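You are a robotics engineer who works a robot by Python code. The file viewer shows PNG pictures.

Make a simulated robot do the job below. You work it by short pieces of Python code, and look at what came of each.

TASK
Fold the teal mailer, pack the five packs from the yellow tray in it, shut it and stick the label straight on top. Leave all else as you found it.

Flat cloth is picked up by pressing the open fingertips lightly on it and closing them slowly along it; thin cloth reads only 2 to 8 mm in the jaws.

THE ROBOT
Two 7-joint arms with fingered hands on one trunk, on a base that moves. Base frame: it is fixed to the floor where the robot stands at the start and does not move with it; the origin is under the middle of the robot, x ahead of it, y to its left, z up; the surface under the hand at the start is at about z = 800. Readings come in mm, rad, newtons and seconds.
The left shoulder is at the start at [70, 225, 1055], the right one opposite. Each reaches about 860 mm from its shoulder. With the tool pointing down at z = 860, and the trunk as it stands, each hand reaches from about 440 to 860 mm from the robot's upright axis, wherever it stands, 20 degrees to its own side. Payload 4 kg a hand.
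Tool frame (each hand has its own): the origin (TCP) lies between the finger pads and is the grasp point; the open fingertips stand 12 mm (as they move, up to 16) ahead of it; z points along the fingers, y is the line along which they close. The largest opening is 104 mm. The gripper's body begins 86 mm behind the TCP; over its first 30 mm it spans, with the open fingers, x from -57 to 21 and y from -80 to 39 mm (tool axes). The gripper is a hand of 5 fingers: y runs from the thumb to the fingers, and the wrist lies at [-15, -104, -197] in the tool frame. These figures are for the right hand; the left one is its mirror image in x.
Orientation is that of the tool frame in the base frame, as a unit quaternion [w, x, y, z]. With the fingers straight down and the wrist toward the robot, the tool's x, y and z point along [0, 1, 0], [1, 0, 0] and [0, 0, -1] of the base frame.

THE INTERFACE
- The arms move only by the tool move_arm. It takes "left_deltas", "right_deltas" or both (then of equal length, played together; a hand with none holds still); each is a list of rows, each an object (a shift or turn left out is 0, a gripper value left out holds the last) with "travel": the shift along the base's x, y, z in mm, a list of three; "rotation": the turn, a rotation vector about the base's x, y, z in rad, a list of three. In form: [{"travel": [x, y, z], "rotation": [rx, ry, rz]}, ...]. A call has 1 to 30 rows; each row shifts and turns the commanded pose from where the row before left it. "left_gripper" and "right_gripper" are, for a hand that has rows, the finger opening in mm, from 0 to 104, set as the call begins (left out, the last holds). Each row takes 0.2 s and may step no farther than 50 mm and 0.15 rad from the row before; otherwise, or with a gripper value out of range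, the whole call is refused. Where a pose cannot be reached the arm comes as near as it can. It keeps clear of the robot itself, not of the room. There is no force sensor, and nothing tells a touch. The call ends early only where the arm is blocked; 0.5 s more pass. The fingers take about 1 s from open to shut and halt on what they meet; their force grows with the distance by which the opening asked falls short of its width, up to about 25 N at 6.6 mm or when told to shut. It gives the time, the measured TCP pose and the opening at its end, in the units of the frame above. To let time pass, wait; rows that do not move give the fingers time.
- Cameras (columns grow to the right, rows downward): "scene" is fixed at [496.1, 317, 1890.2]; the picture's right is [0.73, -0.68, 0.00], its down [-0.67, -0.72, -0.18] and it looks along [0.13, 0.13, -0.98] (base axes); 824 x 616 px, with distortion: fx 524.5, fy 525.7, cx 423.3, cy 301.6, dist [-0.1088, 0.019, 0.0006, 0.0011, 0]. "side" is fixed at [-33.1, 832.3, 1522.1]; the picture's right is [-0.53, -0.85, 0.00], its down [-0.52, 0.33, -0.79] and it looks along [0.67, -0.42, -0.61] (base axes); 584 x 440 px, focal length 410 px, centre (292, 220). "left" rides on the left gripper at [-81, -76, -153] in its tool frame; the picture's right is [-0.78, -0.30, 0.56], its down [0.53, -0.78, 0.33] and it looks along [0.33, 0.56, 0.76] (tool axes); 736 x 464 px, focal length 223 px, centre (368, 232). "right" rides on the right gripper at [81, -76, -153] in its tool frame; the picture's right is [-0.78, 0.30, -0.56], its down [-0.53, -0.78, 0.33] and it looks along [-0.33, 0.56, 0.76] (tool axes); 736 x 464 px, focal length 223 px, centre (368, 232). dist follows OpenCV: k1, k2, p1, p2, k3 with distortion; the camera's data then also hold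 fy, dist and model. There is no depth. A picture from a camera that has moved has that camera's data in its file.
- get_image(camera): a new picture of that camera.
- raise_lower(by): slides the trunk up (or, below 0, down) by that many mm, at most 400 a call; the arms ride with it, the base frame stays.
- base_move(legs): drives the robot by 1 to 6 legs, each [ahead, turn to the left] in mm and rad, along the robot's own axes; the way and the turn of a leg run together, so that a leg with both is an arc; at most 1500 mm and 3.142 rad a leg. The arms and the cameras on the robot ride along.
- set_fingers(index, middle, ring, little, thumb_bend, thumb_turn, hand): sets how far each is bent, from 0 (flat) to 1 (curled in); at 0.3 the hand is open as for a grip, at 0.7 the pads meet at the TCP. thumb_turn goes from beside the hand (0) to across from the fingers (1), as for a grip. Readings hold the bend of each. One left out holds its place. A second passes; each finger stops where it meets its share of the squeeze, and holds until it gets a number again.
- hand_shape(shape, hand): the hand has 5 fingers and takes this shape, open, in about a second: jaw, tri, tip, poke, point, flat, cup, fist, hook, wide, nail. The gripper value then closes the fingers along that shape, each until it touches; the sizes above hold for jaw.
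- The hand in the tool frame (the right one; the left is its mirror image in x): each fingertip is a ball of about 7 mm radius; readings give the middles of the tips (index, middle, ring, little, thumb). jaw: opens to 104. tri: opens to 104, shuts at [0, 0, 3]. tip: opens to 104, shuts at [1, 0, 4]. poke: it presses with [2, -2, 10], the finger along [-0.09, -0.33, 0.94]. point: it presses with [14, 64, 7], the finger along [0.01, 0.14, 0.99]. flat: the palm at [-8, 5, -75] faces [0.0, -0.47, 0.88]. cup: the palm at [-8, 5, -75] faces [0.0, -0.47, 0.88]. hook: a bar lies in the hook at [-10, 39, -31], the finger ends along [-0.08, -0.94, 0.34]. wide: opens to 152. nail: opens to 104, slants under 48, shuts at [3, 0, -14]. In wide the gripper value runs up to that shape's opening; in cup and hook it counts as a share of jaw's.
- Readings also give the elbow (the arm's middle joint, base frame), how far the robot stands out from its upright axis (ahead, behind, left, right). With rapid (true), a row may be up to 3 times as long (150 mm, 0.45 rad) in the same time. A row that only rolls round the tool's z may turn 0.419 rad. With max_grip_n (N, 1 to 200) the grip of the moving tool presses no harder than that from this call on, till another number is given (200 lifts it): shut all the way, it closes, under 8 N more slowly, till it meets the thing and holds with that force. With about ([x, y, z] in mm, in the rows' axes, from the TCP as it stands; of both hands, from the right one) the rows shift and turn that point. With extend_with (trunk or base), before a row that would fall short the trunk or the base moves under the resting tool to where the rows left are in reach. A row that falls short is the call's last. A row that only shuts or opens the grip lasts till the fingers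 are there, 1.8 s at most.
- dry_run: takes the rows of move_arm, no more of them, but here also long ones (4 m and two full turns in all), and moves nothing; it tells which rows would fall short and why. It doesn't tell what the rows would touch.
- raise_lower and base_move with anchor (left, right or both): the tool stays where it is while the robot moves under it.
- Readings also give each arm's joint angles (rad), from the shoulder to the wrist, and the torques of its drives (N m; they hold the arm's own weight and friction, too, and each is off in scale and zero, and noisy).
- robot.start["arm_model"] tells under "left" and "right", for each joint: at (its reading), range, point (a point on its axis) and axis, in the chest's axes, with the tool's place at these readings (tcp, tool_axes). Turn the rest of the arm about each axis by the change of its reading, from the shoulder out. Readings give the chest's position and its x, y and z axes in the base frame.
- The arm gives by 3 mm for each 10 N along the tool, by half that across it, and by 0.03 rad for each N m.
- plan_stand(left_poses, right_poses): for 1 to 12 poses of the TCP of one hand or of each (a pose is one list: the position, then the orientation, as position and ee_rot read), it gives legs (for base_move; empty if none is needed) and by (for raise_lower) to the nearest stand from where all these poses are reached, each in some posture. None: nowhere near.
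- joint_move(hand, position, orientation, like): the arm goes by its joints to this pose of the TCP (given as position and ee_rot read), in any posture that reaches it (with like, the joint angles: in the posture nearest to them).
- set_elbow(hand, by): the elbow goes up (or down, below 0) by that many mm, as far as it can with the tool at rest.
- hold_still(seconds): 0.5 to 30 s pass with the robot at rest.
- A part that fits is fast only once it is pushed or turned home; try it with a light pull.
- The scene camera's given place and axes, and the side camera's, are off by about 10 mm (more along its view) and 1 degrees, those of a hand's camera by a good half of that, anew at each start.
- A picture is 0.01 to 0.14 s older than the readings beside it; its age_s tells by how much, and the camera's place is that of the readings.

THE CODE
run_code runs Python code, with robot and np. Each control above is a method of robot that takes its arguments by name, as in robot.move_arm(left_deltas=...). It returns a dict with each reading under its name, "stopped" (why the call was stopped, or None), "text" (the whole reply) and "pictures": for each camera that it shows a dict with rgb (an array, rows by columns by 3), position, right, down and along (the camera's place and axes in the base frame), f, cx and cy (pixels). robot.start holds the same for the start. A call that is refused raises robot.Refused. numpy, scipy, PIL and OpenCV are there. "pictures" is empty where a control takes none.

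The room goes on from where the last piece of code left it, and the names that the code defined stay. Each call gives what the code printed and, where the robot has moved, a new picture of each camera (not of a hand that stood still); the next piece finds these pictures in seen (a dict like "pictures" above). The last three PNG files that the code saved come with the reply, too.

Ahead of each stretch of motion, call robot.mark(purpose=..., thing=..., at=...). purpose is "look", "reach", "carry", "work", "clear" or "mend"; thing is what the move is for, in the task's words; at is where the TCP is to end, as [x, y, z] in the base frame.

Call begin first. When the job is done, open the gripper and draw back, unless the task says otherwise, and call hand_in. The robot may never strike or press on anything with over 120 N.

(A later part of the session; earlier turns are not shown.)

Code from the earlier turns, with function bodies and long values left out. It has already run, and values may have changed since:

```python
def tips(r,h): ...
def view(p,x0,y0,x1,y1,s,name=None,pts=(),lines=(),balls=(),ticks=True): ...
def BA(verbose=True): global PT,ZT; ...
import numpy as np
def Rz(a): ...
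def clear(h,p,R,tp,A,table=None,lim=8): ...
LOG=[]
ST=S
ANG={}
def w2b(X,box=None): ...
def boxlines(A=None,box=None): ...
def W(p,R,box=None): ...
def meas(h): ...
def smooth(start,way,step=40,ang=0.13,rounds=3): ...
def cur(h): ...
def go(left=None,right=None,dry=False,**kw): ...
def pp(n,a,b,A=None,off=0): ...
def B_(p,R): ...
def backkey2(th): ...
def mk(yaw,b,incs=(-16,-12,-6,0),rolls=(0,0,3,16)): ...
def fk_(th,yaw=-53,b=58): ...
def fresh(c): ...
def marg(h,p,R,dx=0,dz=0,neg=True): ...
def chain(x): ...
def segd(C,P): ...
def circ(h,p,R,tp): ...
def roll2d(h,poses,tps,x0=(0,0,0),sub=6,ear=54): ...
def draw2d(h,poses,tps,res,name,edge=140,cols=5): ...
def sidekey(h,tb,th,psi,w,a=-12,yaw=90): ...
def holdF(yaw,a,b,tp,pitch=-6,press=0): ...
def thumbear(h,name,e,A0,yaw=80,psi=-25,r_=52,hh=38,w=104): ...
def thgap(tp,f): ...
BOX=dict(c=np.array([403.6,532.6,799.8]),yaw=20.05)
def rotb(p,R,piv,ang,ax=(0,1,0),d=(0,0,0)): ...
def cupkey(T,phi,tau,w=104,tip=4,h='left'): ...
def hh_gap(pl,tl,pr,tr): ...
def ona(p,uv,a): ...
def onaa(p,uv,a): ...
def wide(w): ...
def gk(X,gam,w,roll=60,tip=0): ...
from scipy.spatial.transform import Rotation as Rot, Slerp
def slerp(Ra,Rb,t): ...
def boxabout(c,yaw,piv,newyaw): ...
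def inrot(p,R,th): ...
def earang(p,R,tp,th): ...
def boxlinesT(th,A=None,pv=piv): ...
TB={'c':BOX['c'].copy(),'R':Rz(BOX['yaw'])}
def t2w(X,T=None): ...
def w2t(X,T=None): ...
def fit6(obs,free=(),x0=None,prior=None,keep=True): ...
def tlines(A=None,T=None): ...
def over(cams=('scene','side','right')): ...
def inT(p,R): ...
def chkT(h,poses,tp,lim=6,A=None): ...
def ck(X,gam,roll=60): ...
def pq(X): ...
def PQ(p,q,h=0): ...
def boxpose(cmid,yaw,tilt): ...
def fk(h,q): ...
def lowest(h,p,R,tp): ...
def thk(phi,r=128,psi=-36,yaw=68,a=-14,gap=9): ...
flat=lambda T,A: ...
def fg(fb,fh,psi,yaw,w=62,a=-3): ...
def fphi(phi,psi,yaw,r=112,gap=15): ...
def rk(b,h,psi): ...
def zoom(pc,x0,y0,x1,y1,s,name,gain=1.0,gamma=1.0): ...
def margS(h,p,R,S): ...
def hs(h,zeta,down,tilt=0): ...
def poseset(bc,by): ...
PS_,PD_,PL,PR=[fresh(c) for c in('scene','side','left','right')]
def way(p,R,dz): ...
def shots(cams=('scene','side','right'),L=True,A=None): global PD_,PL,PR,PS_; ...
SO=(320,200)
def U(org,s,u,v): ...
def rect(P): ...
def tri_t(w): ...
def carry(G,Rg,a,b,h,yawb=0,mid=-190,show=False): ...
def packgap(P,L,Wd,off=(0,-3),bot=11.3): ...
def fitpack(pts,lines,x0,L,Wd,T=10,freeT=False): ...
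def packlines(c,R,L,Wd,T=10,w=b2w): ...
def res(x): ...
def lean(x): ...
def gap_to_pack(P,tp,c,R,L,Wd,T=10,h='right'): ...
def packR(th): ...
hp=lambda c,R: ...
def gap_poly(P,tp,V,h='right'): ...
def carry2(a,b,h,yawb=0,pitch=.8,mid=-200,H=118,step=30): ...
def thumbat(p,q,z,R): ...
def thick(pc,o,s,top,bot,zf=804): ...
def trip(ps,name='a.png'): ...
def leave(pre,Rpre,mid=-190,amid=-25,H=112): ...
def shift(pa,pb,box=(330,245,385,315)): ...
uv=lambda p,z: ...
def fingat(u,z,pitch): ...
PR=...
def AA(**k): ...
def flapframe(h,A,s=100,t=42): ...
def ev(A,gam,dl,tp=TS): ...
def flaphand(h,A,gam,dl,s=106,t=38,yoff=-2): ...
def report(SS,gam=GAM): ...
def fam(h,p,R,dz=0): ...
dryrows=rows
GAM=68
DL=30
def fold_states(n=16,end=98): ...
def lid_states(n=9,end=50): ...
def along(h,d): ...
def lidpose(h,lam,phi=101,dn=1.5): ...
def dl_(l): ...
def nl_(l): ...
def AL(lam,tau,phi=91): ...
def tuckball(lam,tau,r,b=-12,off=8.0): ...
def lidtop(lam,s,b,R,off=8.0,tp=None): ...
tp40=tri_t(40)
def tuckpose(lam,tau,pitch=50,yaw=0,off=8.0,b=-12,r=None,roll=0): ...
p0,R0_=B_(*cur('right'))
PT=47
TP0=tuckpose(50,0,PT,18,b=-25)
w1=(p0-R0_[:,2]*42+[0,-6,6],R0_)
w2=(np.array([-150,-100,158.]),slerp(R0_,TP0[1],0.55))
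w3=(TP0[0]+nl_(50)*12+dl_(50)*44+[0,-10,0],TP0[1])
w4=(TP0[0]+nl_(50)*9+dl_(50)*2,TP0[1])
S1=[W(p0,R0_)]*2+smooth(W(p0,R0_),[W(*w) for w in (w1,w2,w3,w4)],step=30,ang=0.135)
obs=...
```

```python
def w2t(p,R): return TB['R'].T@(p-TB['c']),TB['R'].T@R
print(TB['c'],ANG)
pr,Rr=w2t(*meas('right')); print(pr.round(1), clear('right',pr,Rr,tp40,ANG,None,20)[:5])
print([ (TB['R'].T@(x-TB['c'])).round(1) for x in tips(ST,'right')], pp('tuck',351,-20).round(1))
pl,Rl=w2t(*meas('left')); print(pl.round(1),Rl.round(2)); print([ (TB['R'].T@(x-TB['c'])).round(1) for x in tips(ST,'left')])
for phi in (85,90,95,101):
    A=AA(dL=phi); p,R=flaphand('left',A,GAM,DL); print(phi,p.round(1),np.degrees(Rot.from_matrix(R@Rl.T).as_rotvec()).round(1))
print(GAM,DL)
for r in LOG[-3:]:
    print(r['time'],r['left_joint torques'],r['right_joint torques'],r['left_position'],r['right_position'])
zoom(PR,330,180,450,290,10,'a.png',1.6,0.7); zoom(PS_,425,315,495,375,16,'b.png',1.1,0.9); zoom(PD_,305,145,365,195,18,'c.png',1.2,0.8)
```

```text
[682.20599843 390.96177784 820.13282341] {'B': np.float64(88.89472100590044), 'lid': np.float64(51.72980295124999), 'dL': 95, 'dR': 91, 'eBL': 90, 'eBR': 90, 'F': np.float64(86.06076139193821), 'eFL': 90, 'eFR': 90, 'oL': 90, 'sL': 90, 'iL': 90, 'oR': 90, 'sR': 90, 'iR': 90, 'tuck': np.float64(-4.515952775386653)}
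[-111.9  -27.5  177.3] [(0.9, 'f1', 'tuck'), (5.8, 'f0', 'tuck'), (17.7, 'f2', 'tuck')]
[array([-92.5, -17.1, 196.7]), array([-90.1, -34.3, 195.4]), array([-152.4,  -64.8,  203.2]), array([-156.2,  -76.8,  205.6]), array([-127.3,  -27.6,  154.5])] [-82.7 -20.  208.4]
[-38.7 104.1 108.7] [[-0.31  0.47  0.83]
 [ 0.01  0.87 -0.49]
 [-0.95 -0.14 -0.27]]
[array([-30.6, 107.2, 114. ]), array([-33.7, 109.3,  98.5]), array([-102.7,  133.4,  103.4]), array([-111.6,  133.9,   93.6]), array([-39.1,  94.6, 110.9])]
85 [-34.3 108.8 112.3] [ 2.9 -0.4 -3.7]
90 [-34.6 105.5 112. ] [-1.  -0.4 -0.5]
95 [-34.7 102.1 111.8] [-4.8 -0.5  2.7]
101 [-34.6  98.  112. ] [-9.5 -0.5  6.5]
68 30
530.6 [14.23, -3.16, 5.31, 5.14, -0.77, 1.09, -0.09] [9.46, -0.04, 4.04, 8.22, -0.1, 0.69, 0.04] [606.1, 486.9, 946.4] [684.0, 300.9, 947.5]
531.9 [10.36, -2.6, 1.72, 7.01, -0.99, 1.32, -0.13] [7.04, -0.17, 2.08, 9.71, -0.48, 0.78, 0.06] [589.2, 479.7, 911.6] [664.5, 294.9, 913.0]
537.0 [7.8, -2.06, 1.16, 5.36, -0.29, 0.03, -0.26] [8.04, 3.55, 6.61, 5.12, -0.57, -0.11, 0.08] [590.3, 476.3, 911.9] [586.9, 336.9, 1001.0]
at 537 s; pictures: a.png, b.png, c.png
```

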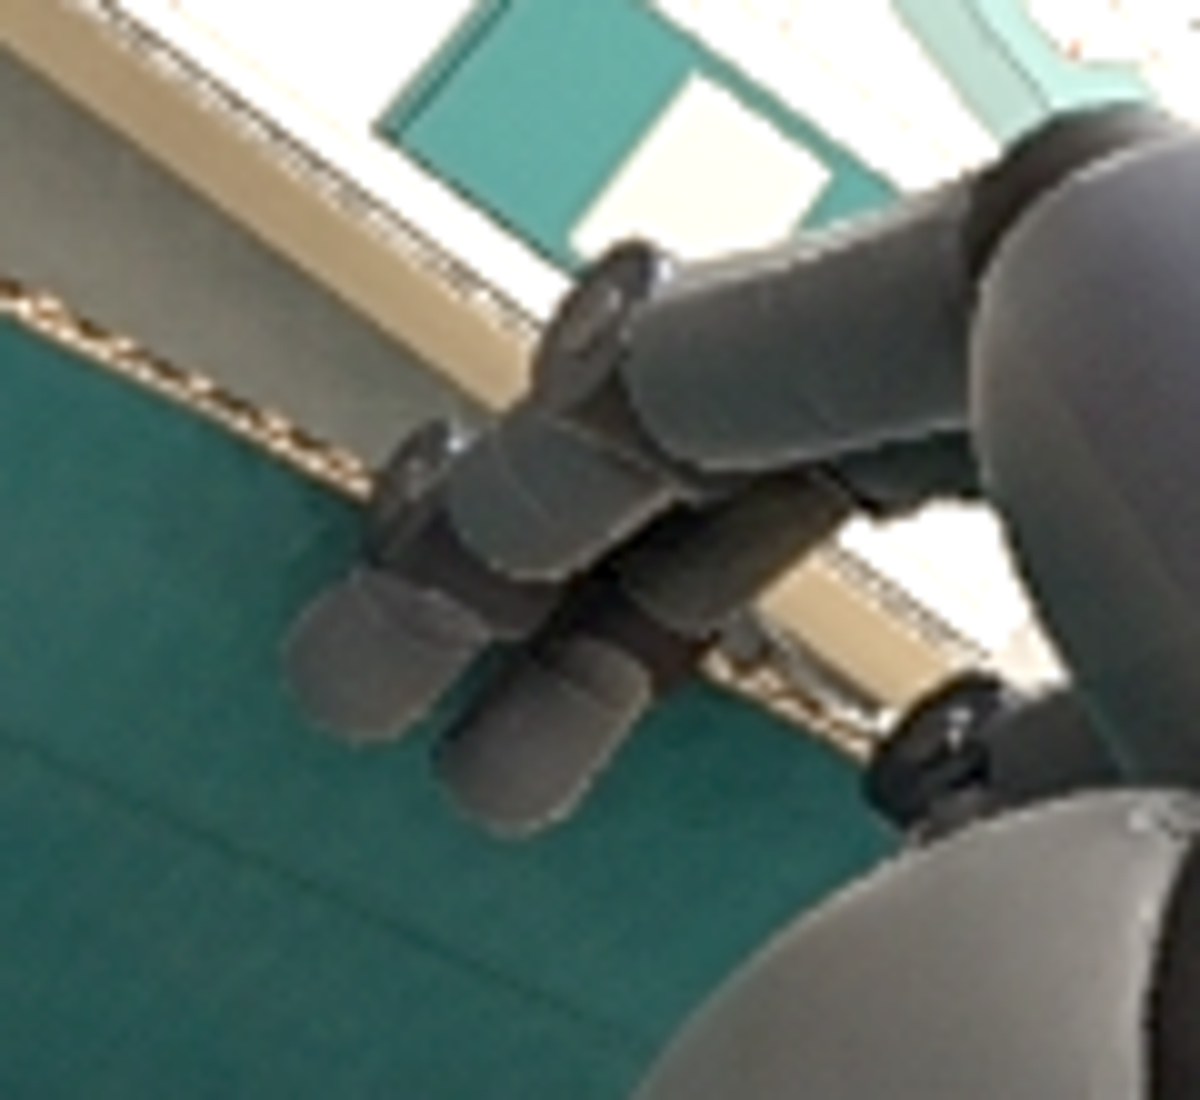

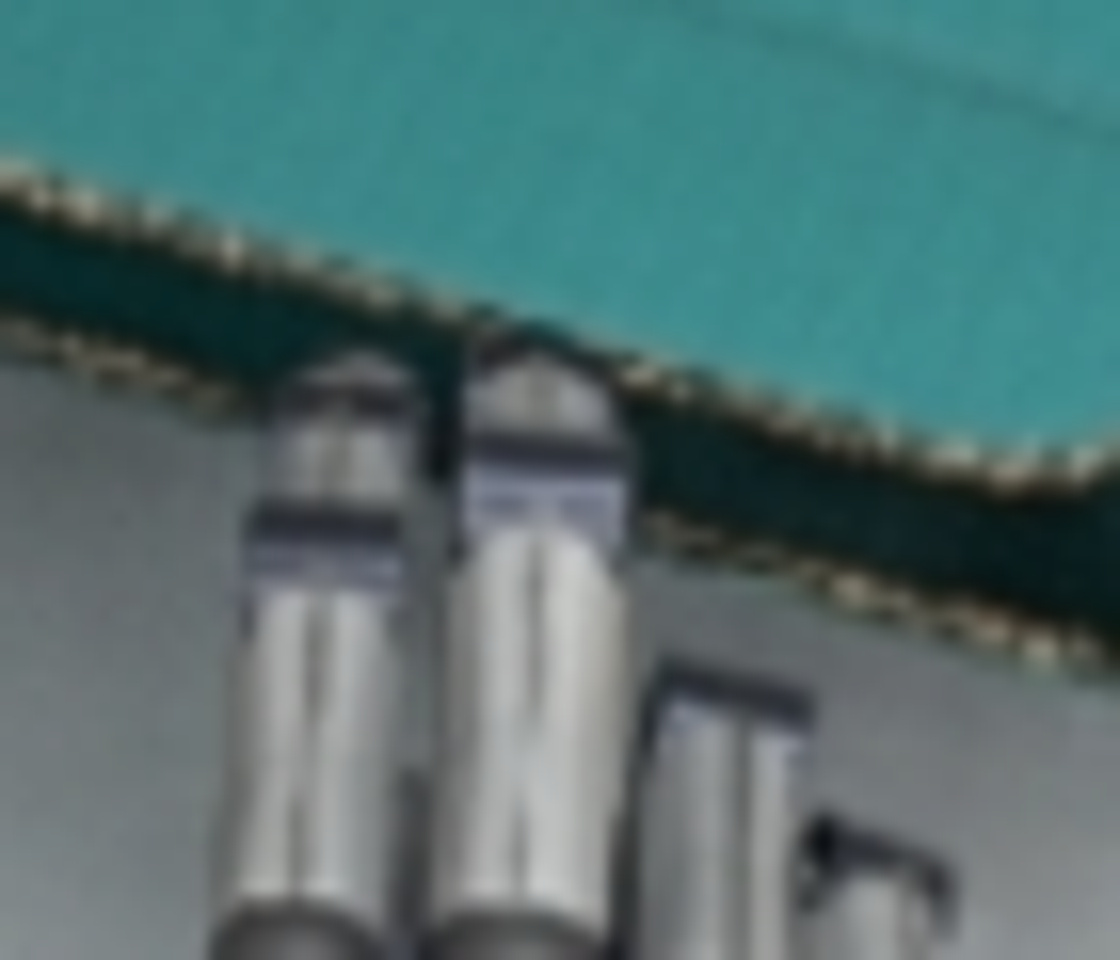

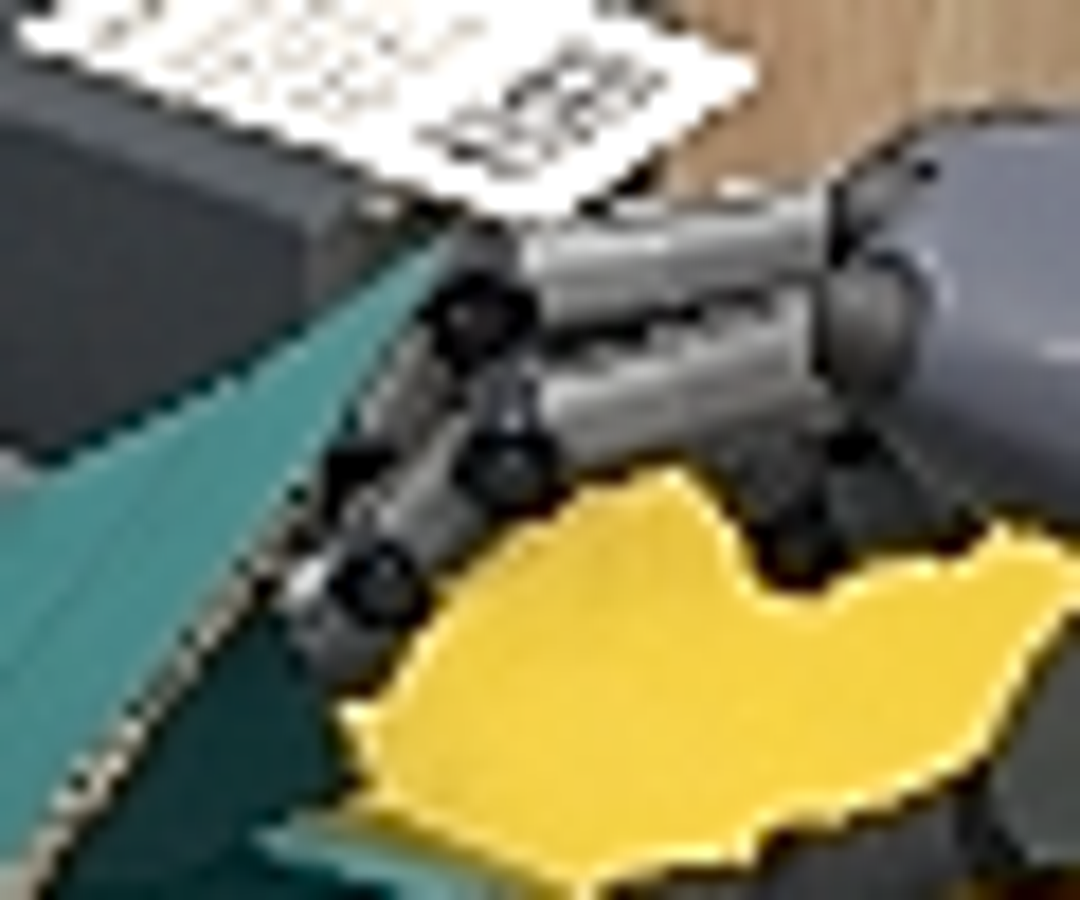

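```python
pcl,Rcl=cur('left'); pml,Rml=meas('left')
tgt=W(pl+[0,0,2.0],Rl); print(tgt[0],pcl,np.degrees(Rot.from_matrix(tgt[1]@Rcl.T).as_rotvec()))
LL=[(pcl,Rcl)]+[(pcl+(tgt[0]-pcl)*t,slerp(Rcl,tgt[1],t)) for t in (0.1,0.3,0.55,0.8,0.95,1)]
pcr,Rcr=cur('right')
rb=W(TP0[0]+nl_(50)*16+dl_(50)*24,TP0[1])
RR=[(pcr+(rb[0]-pcr)*t,Rcr) for t in (0.5,0.9,1,1,1,1,1)]
for (p,R),(q,Q) in zip(LL,RR):
    Rb=R@Rl.T; cb=p-Rb@pl
    print(clear('right',Rb.T@(q-cb),Rb.T@Q,tp40,ANG,None,25)[:2],[round((cb+Rb@pp('floor',*c))[2],1) for c in [(72,110),(72,-110),(-72,110),(-72,-110)]])
print(robot.dry_run(left_deltas=dryrows('left',LL),right_deltas=dryrows('right',RR))['text'][:200])
```

```text
[583.97768451 480.7510182  910.49965425] [589.26891133 476.38448729 911.48895399] [ 8.73058746  3.53955161 -6.55243778]
[(0.3, 'f1', 'tuck'), (4.3, 'f0', 'tuck')] [np.float64(803.0), np.float64(839.0), np.float64(804.6), np.float64(840.6)]
[(1.9, 'f1', 'tuck'), (6.3, 'f0', 'tuck')] [np.float64(803.0), np.float64(835.3), np.float64(804.3), np.float64(836.7)]
[(2.1, 'f1', 'tuck'), (7.0, 'f0', 'tuck')] [np.float64(802.9), np.float64(828.1), np.float64(803.7), np.float64(828.9)]
[(5.2, 'f1', 'tuck'), (8.3, 'f0', 'tuck')] [np.float64(802.8), np.float64(819.1), np.float64(803.2), np.float64(819.4)]
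[(11.1, 'f1', 'tuck'), (12.0, 'f0', 'tuck')] [np.float64(802.8), np.float64(810.0), np.float64(802.9), np.float64(810.1)]
[(14.9, 'f0', 'tuck'), (15.1, 'f1', 'tuck')] [np.float64(802.8), np.float64(804.6), np.float64(802.8), np.float64(804.6)]
[(16.0, 'f0', 'tuck'), (16.5, 'f1', 'tuck')] [np.float64(802.8), np.float64(802.8), np.float64(802.8), np.float64(802.8)]
every row is in reach
left fingertips at the last pose, as now bent (base frame): [[590.0, 488.0, 917.0], [586.0, 488.0, 902.0], [513.0, 483.0, 906.0], [504.0, 481.0, 897.0], [587.0, 472.0, 913.0]]
ri
at 537 s; pictures: scene, side
```

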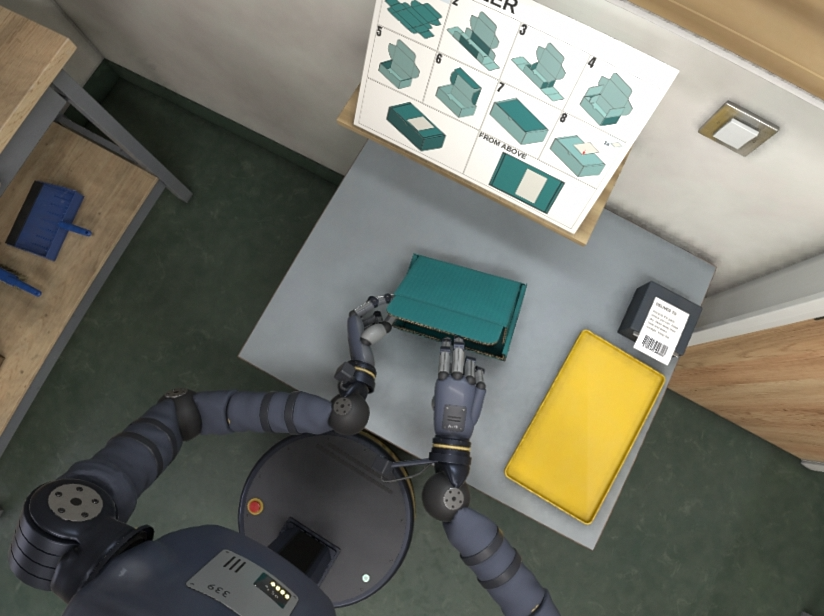

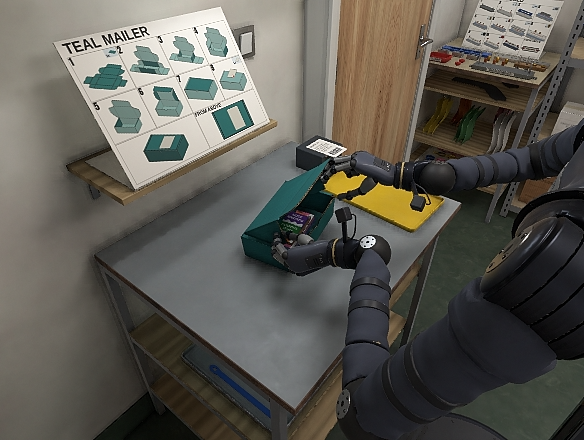

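```python
tgt=W(pl+[0,0,1.0],Rl)
LL=[(pcl,Rcl)]+[(pcl+(tgt[0]-pcl)*t,slerp(Rcl,tgt[1],t)) for t in (0.1,0.3,0.55,0.8,0.95,1)]
rb=W(TP0[0]+nl_(50)*12+dl_(50)*30,TP0[1]); rb0=W(TP0[0]+nl_(50)*2+dl_(50)*30,TP0[1])
RR=[(pcr+(rb0[0]-pcr)*0.55,Rcr),rb0,((rb0[0]+rb[0])/2,Rcr),rb,rb,rb,rb]
robot.mark(purpose='mend',thing='teal mailer',at=[float(v) for v in tgt[0]])
go(left=LL,right=RR)
shots(('scene','side','right'),L=True,A=AL(50.6,-4))
```

```text
left off target [0.5 2.  3.2] turn [ 0.    -0.002  0.01 ] w 0.0
right off target [-2.4  0.3  0.4] turn [ 0.002 -0.003  0.001] w 40.1
at 539 s; pictures: scene, right, left, side, a.png, b.png, c.png
```

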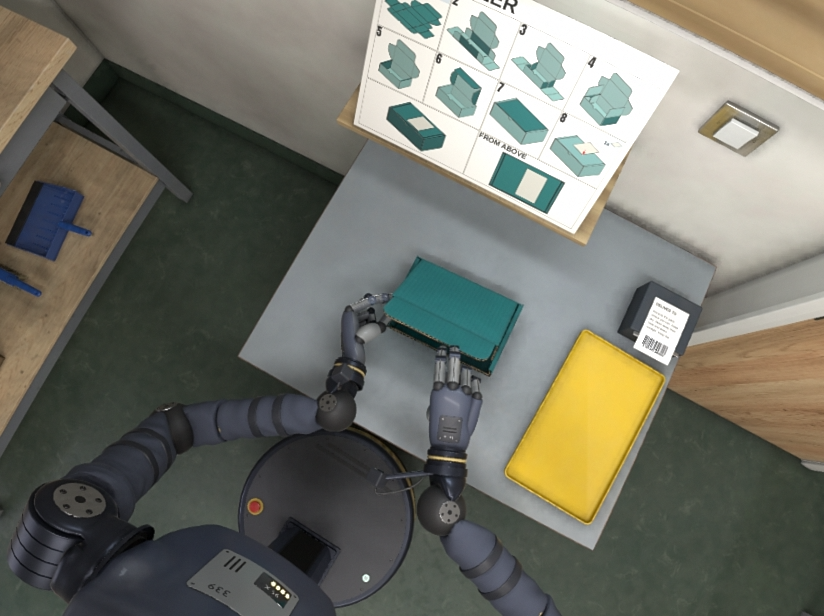

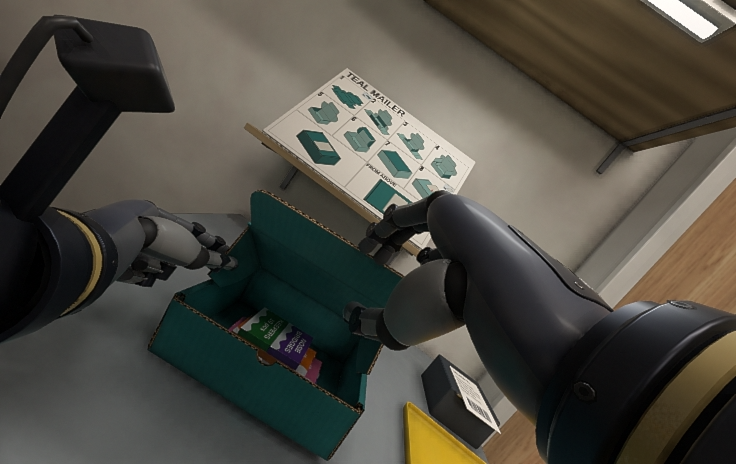

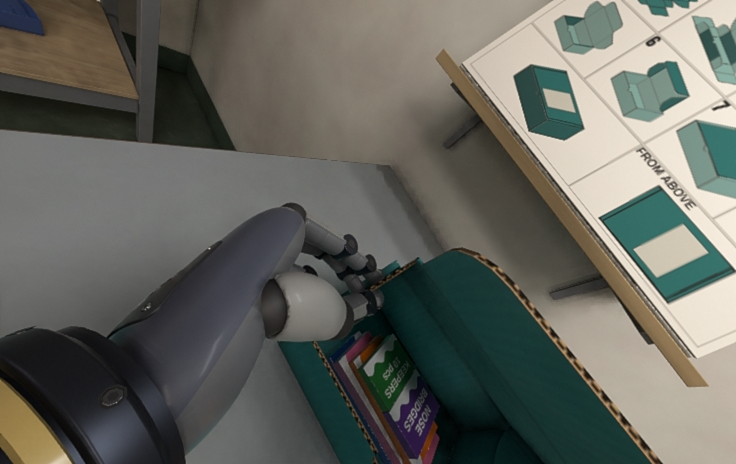

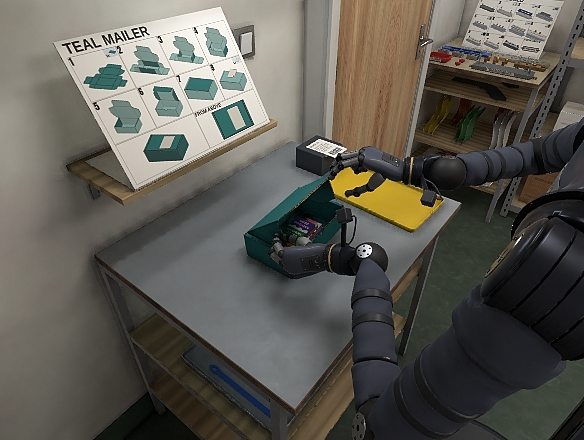

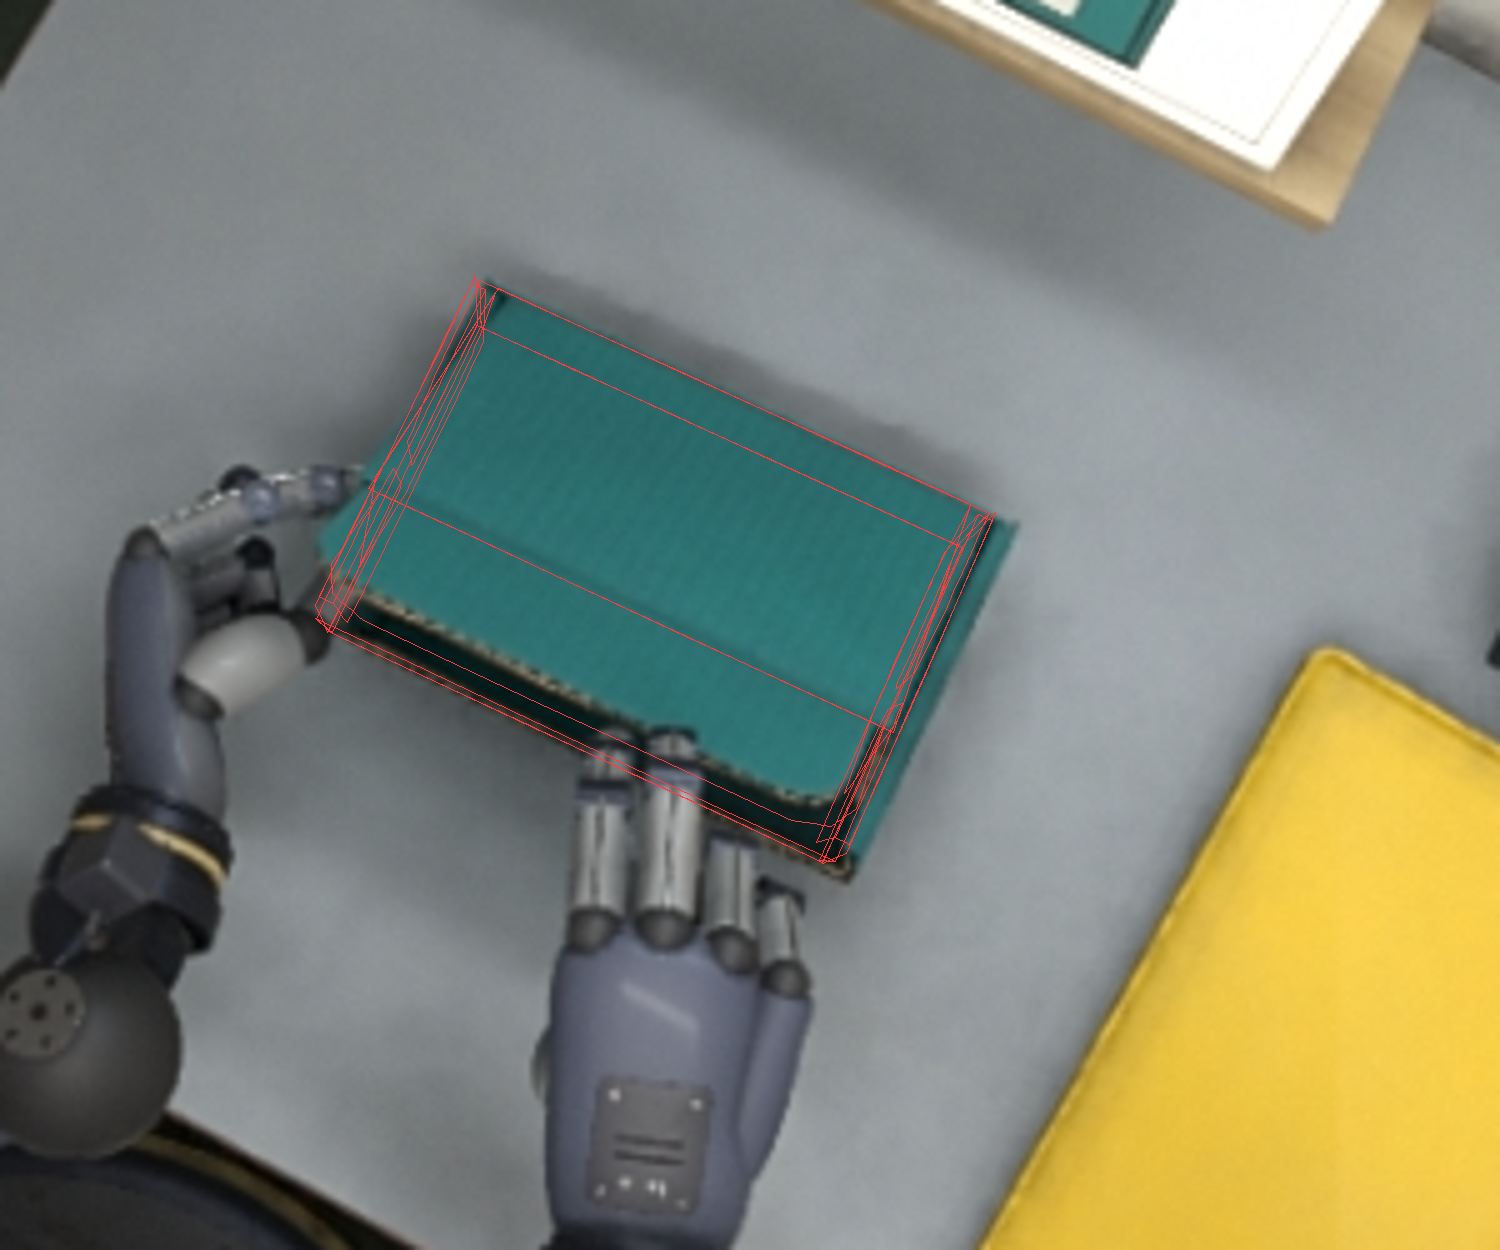

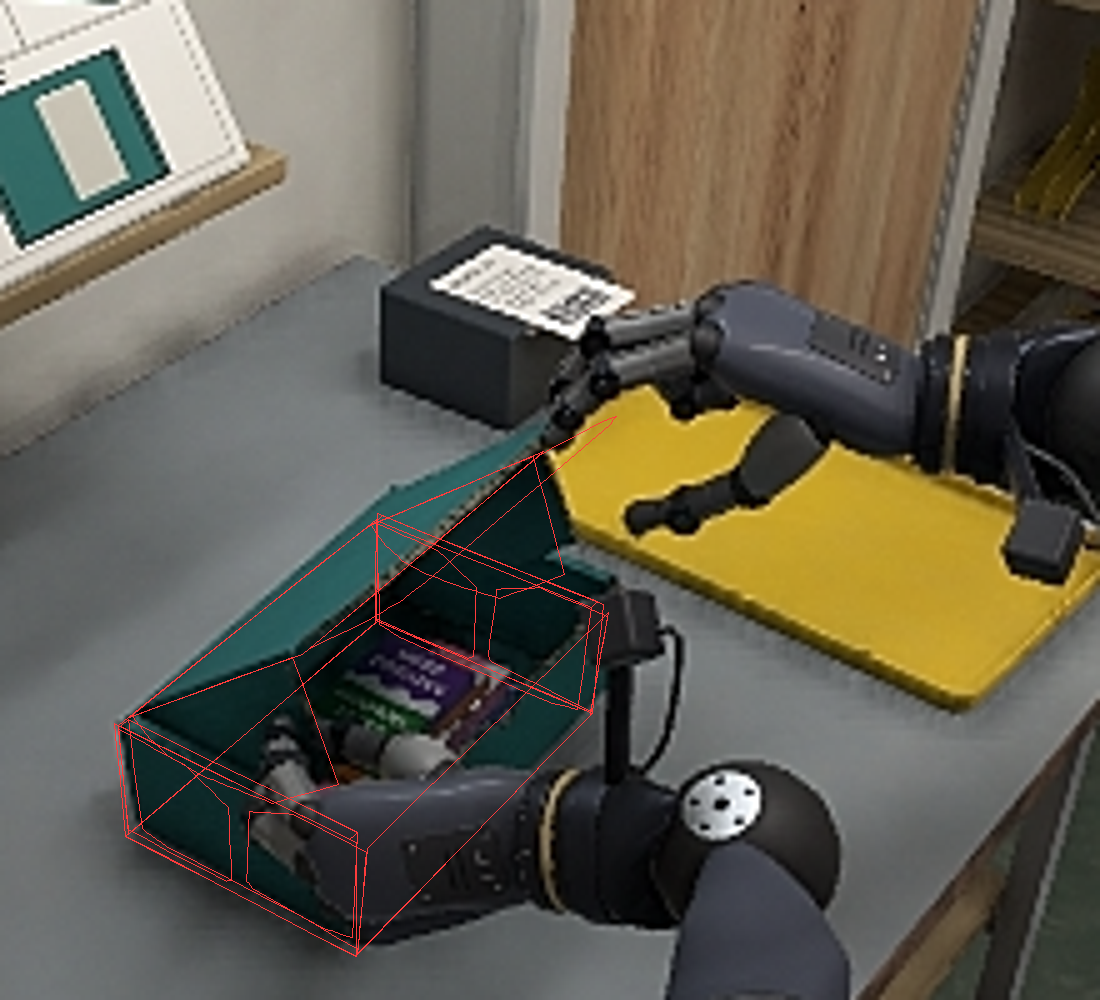

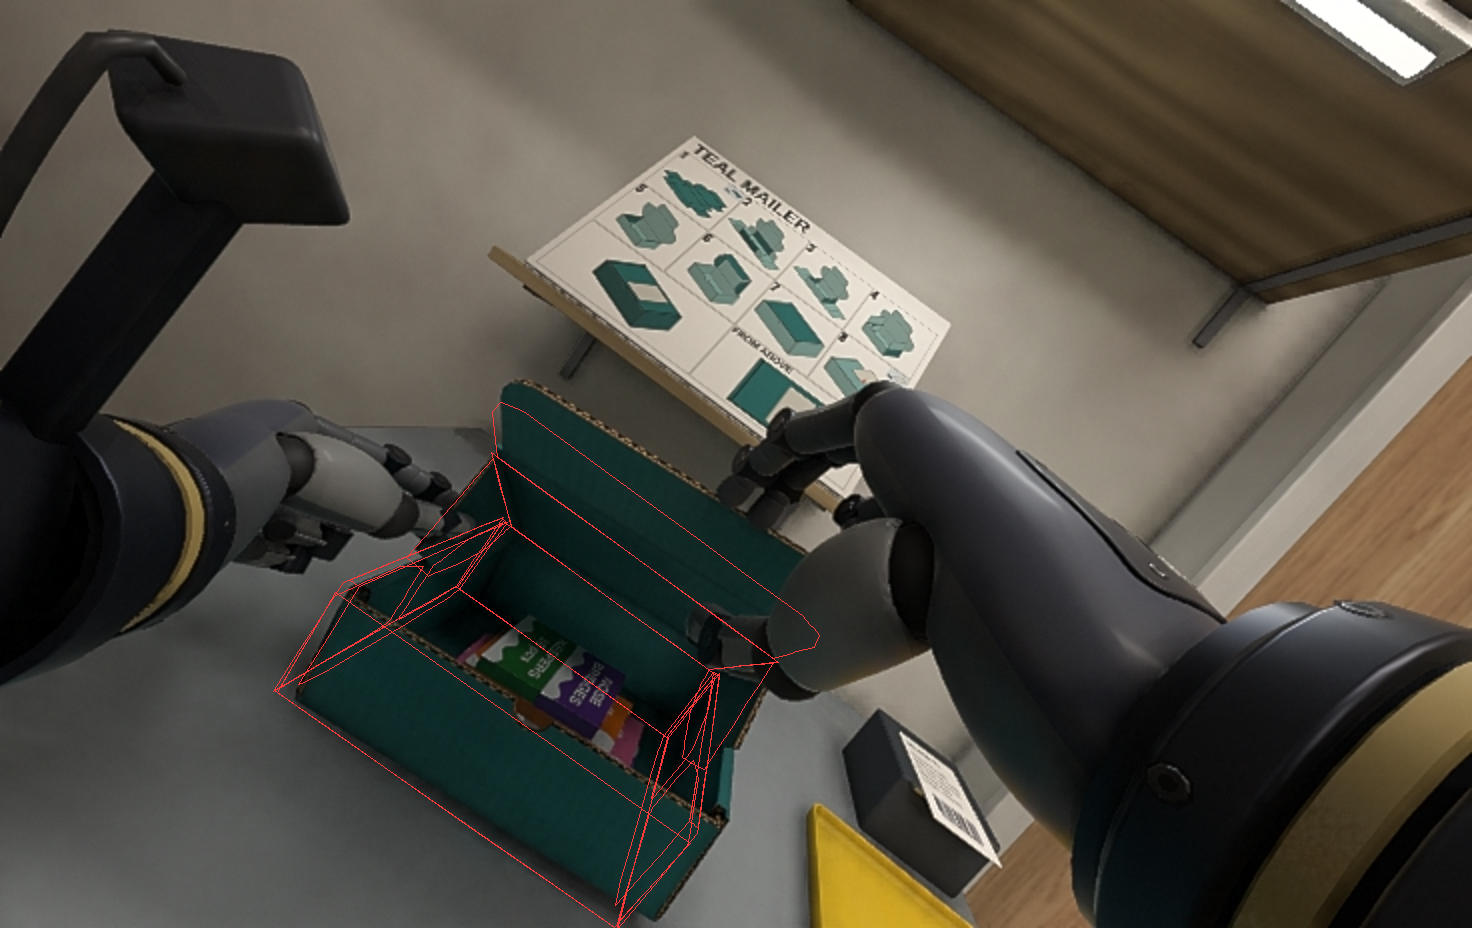

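```python
zoom(PR,140,170,420,464,4.5,'a.png',1.4,0.75); zoom(PL,260,220,560,464,4,'b.png',1.3,0.8); zoom(PD_,230,140,360,290,8,'c.png',1.2,0.8)
```

```text
Traceback (most recent call last):
  File "code265", line 1, in <module>
    zoom(PR,140,170,420,464,4.5,'a.png',1.4,0.75); zoom(PL,260,220,560,464,4,'b.png',1.3,0.8); zoom(PD_,230,140,360,290,8,'c.png',1.2,0.8)
    ~~~~^^^^^^^^^^^^^^^^^^^^^^^^^^^^^^^^^^^^^^^^^
  File "code184", line 8, in zoom
    Image.fromarray((a*255).astype('uint8')).resize(((x1-x0)*s,(y1-y0)*s),Image.BICUBIC).save(name)
    ~~~~~~~~~~~~~~~~~~~~~~~~~~~~~~~~~~~~~~~~~~~~~~~^^^^^^^^^^^^^^^^^^^^^^^^^^^^^^^^^^^^^
TypeError: 'float' object cannot be interpreted as an integer
at 539 s; pictures: none, as the robot has not moved
```

```python
zoom(PR,140,170,420,464,5,'a.png',1.4,0.75); zoom(PL,260,220,560,464,4,'b.png',1.3,0.8); zoom(PD_,230,140,360,290,8,'c.png',1.2,0.8)
```

```text
at 539 s; pictures: a.png, b.png, c.png
```

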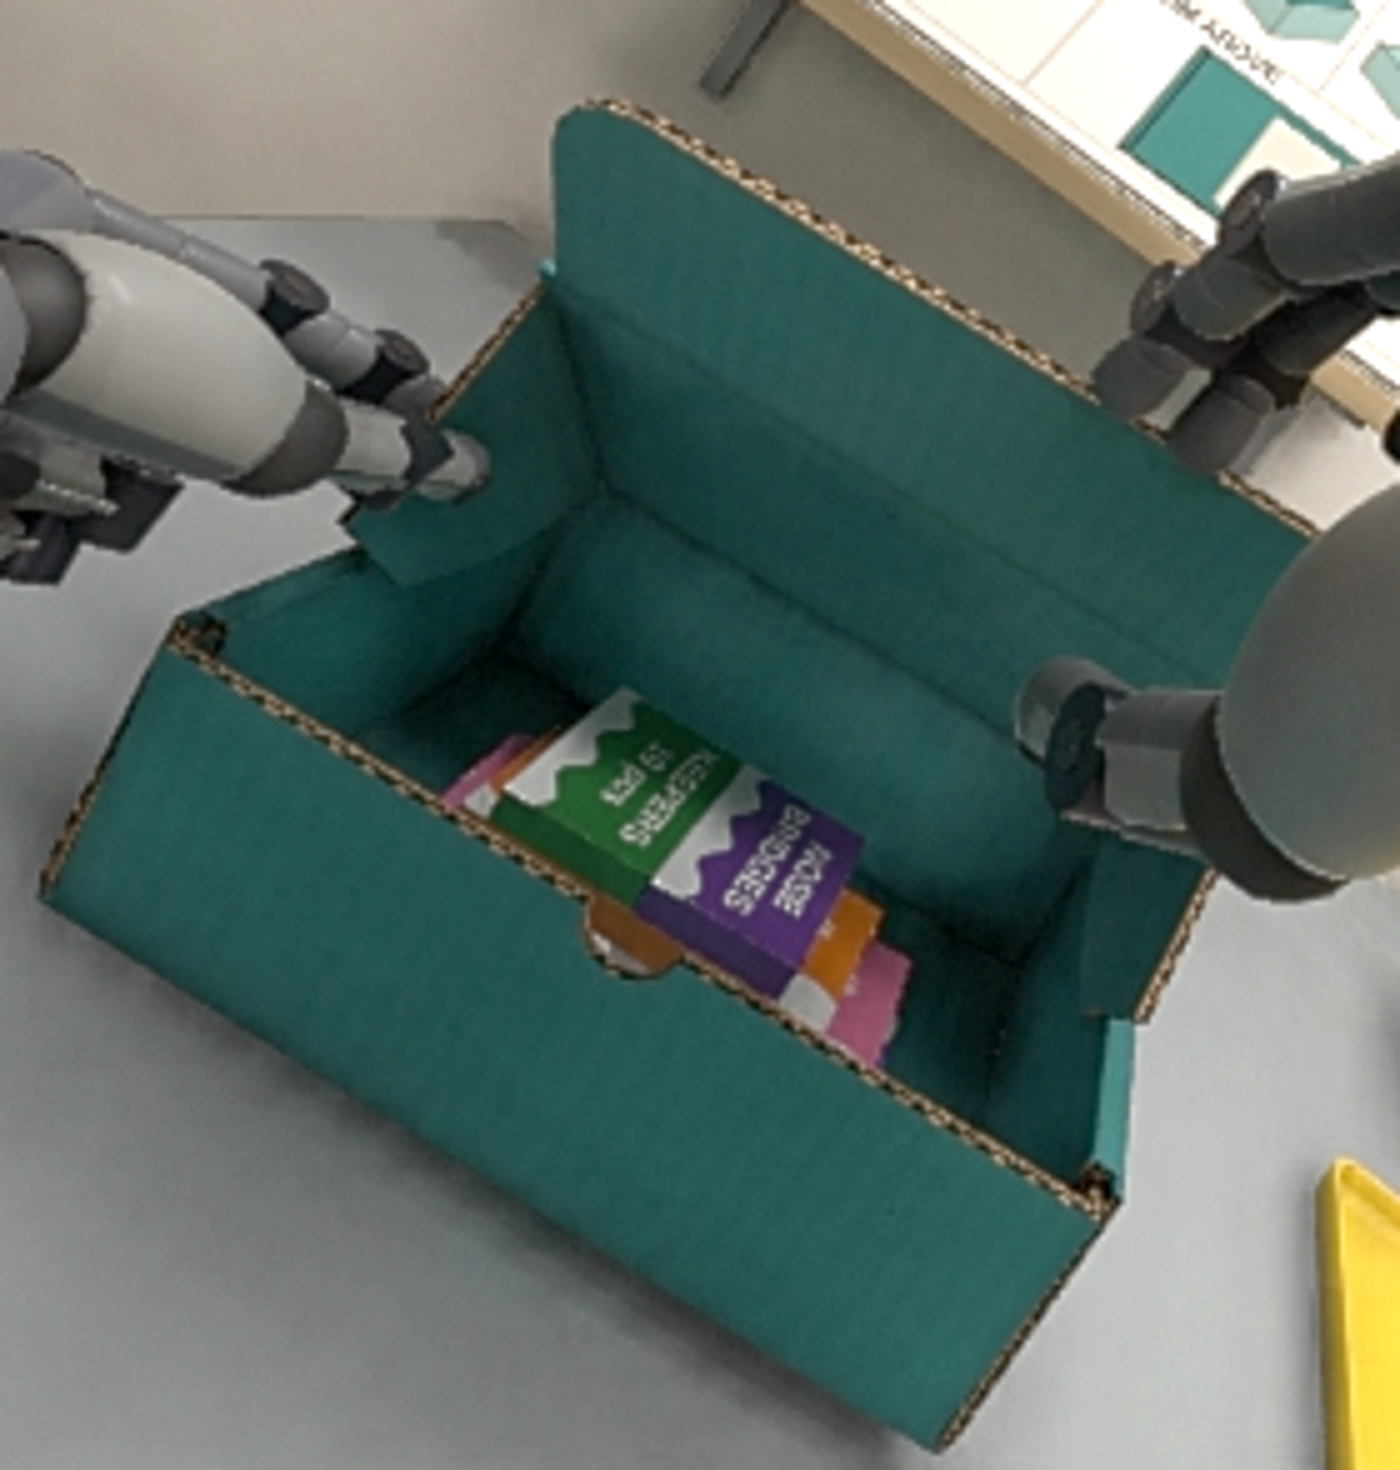

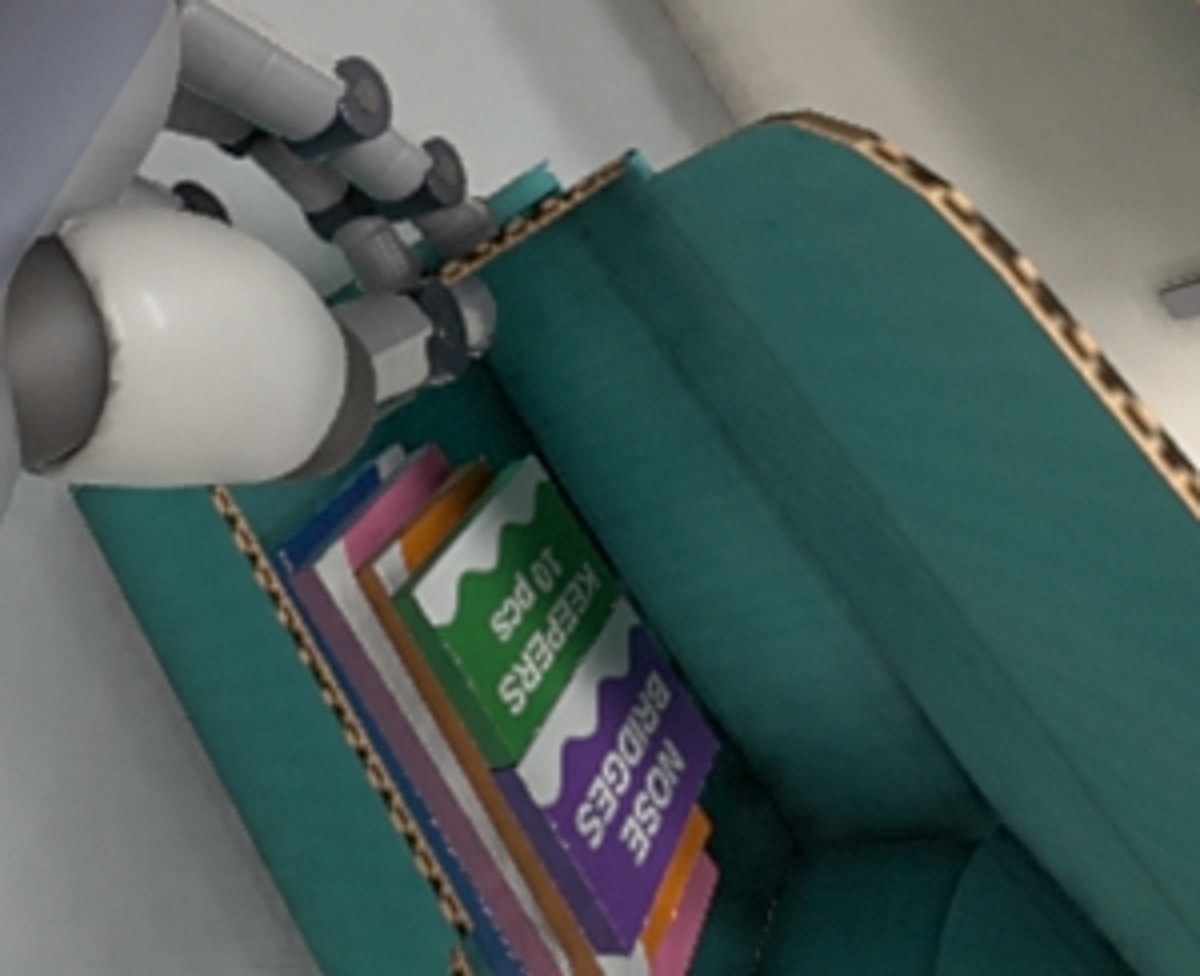

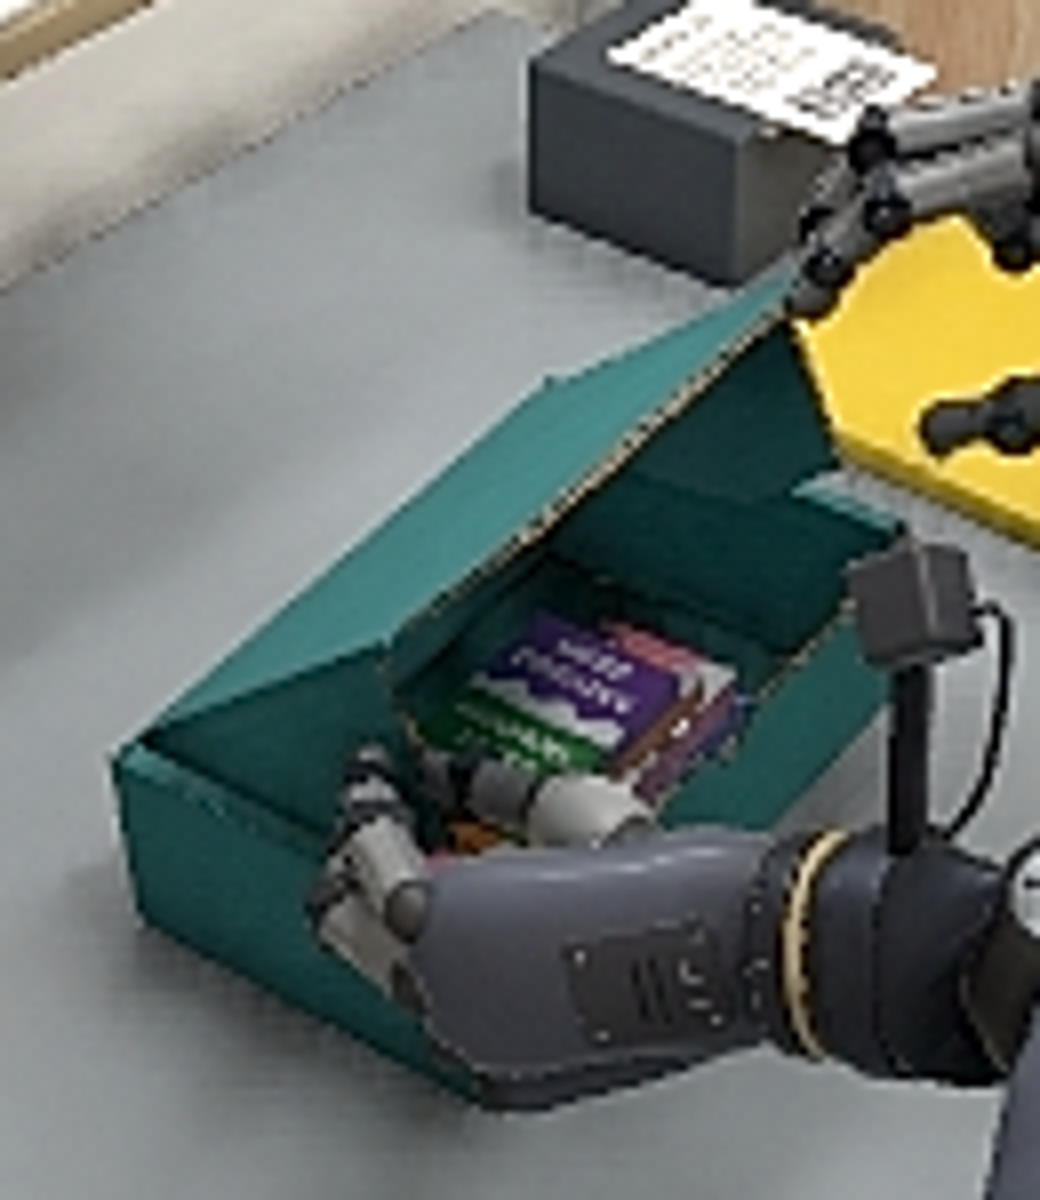

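```python
obs=[(PS_,SO,5,[('B',144.5,110,488,281),('B',144.5,-110,1020,523),('F',-144.5,-110,850,880),('lid',284.5,-102,878,720)]),
(PR,(140,170),5,[('F',-72,110,44,893),('F',-72,-110,940,1450),('F',-144.5,110,174,630),('F',-144.5,-110,1116,1212),('lid',284.5,102,546,266),('tuck',351,78,625,103)]),
(PD_,(230,140),8,[('B',144.5,110,110,756),('B',144.5,-110,548,378),('B',72,110,142,920),('F',-144.5,-110,915,532),('lid',284.5,102,385,644)]),
(PL,(260,220),4,[('B',144.5,110,547,163),('lid',284.5,102,636,152)])]
x=fit6(obs,free=('lid','tuck','B','F'),x0=[665,395,805,22,0,0])
print(x.round(1))
for c in [(72,110),(72,-110),(-72,110),(-72,-110)]: print(c,t2w(pp('floor',*c),TB).round(1))
pr,Rr=w2t(*meas('right')); print(pr.round(1), clear('right',pr,Rr,tp40,ANG,None,20)[:5])
print([ (TB['R'].T@(x-TB['c'])).round(1) for x in tips(ST,'right')], pp('tuck',351,-20).round(1))
pl,Rl=w2t(*meas('left')); print(pl.round(1),Rl.round(2)); print([ (TB['R'].T@(x-TB['c'])).round(1) for x in tips(ST,'left')])
```

```text
pose [661.4 387.5 813.4  21.2  -5.4   1.3] {'lid': 51.1, 'tuck': -8.0, 'B': 89.4, 'F': 84.9} res [2.6 1.5 1.  3.  0.9 1.8 1.7 2.1 2.2 1.3 2.1 0.5 2.4 1.2 0.7 2.9 0.3]
[661.4 387.5 813.4  21.2  -5.4   1.3  51.1  -8.   89.4  84.9]
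(72, 110) [688.6 515.7 802.4]
(72, -110) [768.4 311.7 823. ]
(-72, 110) [554.4 463.5 805.7]
(-72, -110) [634.2 259.6 826.3]
[-109.8  -40.1  199.4] [(0.7, 'f1', 'tuck'), (6.9, 'f0', 'tuck'), (18.8, 'f2', 'tuck')]
[array([-92.6, -25.7, 218.4]), array([-87.3, -42.9, 215.8]), array([-145. ,  -81.4,  227. ]), array([-147. ,  -93.7,  230.2]), array([-124.5,  -43.9,  176.4])] [-80.3 -20.  211.5]
[-39.4 106.9 109. ] [[-0.28  0.44  0.85]
 [ 0.09  0.9  -0.43]
 [-0.95 -0.04 -0.29]]
[array([-30.6, 109.5, 116.8]), array([-36.8, 111.5,  99.1]), array([-104.3,  134.4,  104.6]), array([-112.9,  135.6,   94.6]), array([-38.8,  97.4, 110.1])]
at 539 s; pictures: none, as the robot has not moved
```

```python
e1,e2=t2w(pp('floor',72,110),TB),t2w(pp('floor',-72,110),TB)
yw=np.degrees(np.arctan2(*(e1-e2)[1::-1])); c=(e1+e2)/2-Rz(yw)@[0,110,0]; c[2]=ZT
BOX.update(c=c,yaw=yw); print(BOX)
pcl,Rcl=cur('left'); tgt=W(pl+[0,0,3.0],Rl); print(tgt[0]-pcl,np.degrees(Rot.from_matrix(tgt[1]@Rcl.T).as_rotvec()))
LL=[(pcl+(tgt[0]-pcl)*t+[0,0,1.5*np.sin(np.pi*t)],slerp(Rcl,tgt[1],t)) for t in (0.1,0.35,0.65,0.9,1)]
pcr,Rcr=cur('right'); rb=(pcr+Rz(yw)@np.array([-3,0,6.]),Rcr)
print(B_(*rb)[0], clear('right',*B_(*rb),tp40,ANG,None,30)[:2])
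robot.mark(purpose='mend',thing='teal mailer',at=[float(v) for v in tgt[0]])
go(left=LL,right=[rb]*5)
shots(('scene','side','right'),L=True)
```

```text
{'c': array([661.35998414, 387.08980523, 799.7989446 ]), 'yaw': np.float64(21.23723209499545)}
[ 1.90186741 -8.27849746  2.27230507] [5.49379867 0.58756491 0.52303424]
[-105.8428803   -21.982858    223.89233599] [(21.5, 'f1', 'tuck'), (22.9, 'f0', 'tuck')]
left off target [-0.9  0.3  1.1] turn [-0.002 -0.     0.003] w 0.0
right off target [-2.2  2.5 -1.5] turn [ 0.005 -0.003 -0.001] w 41.1
at 540 s; pictures: scene, right, left, side, a.png, b.png, c.png
```

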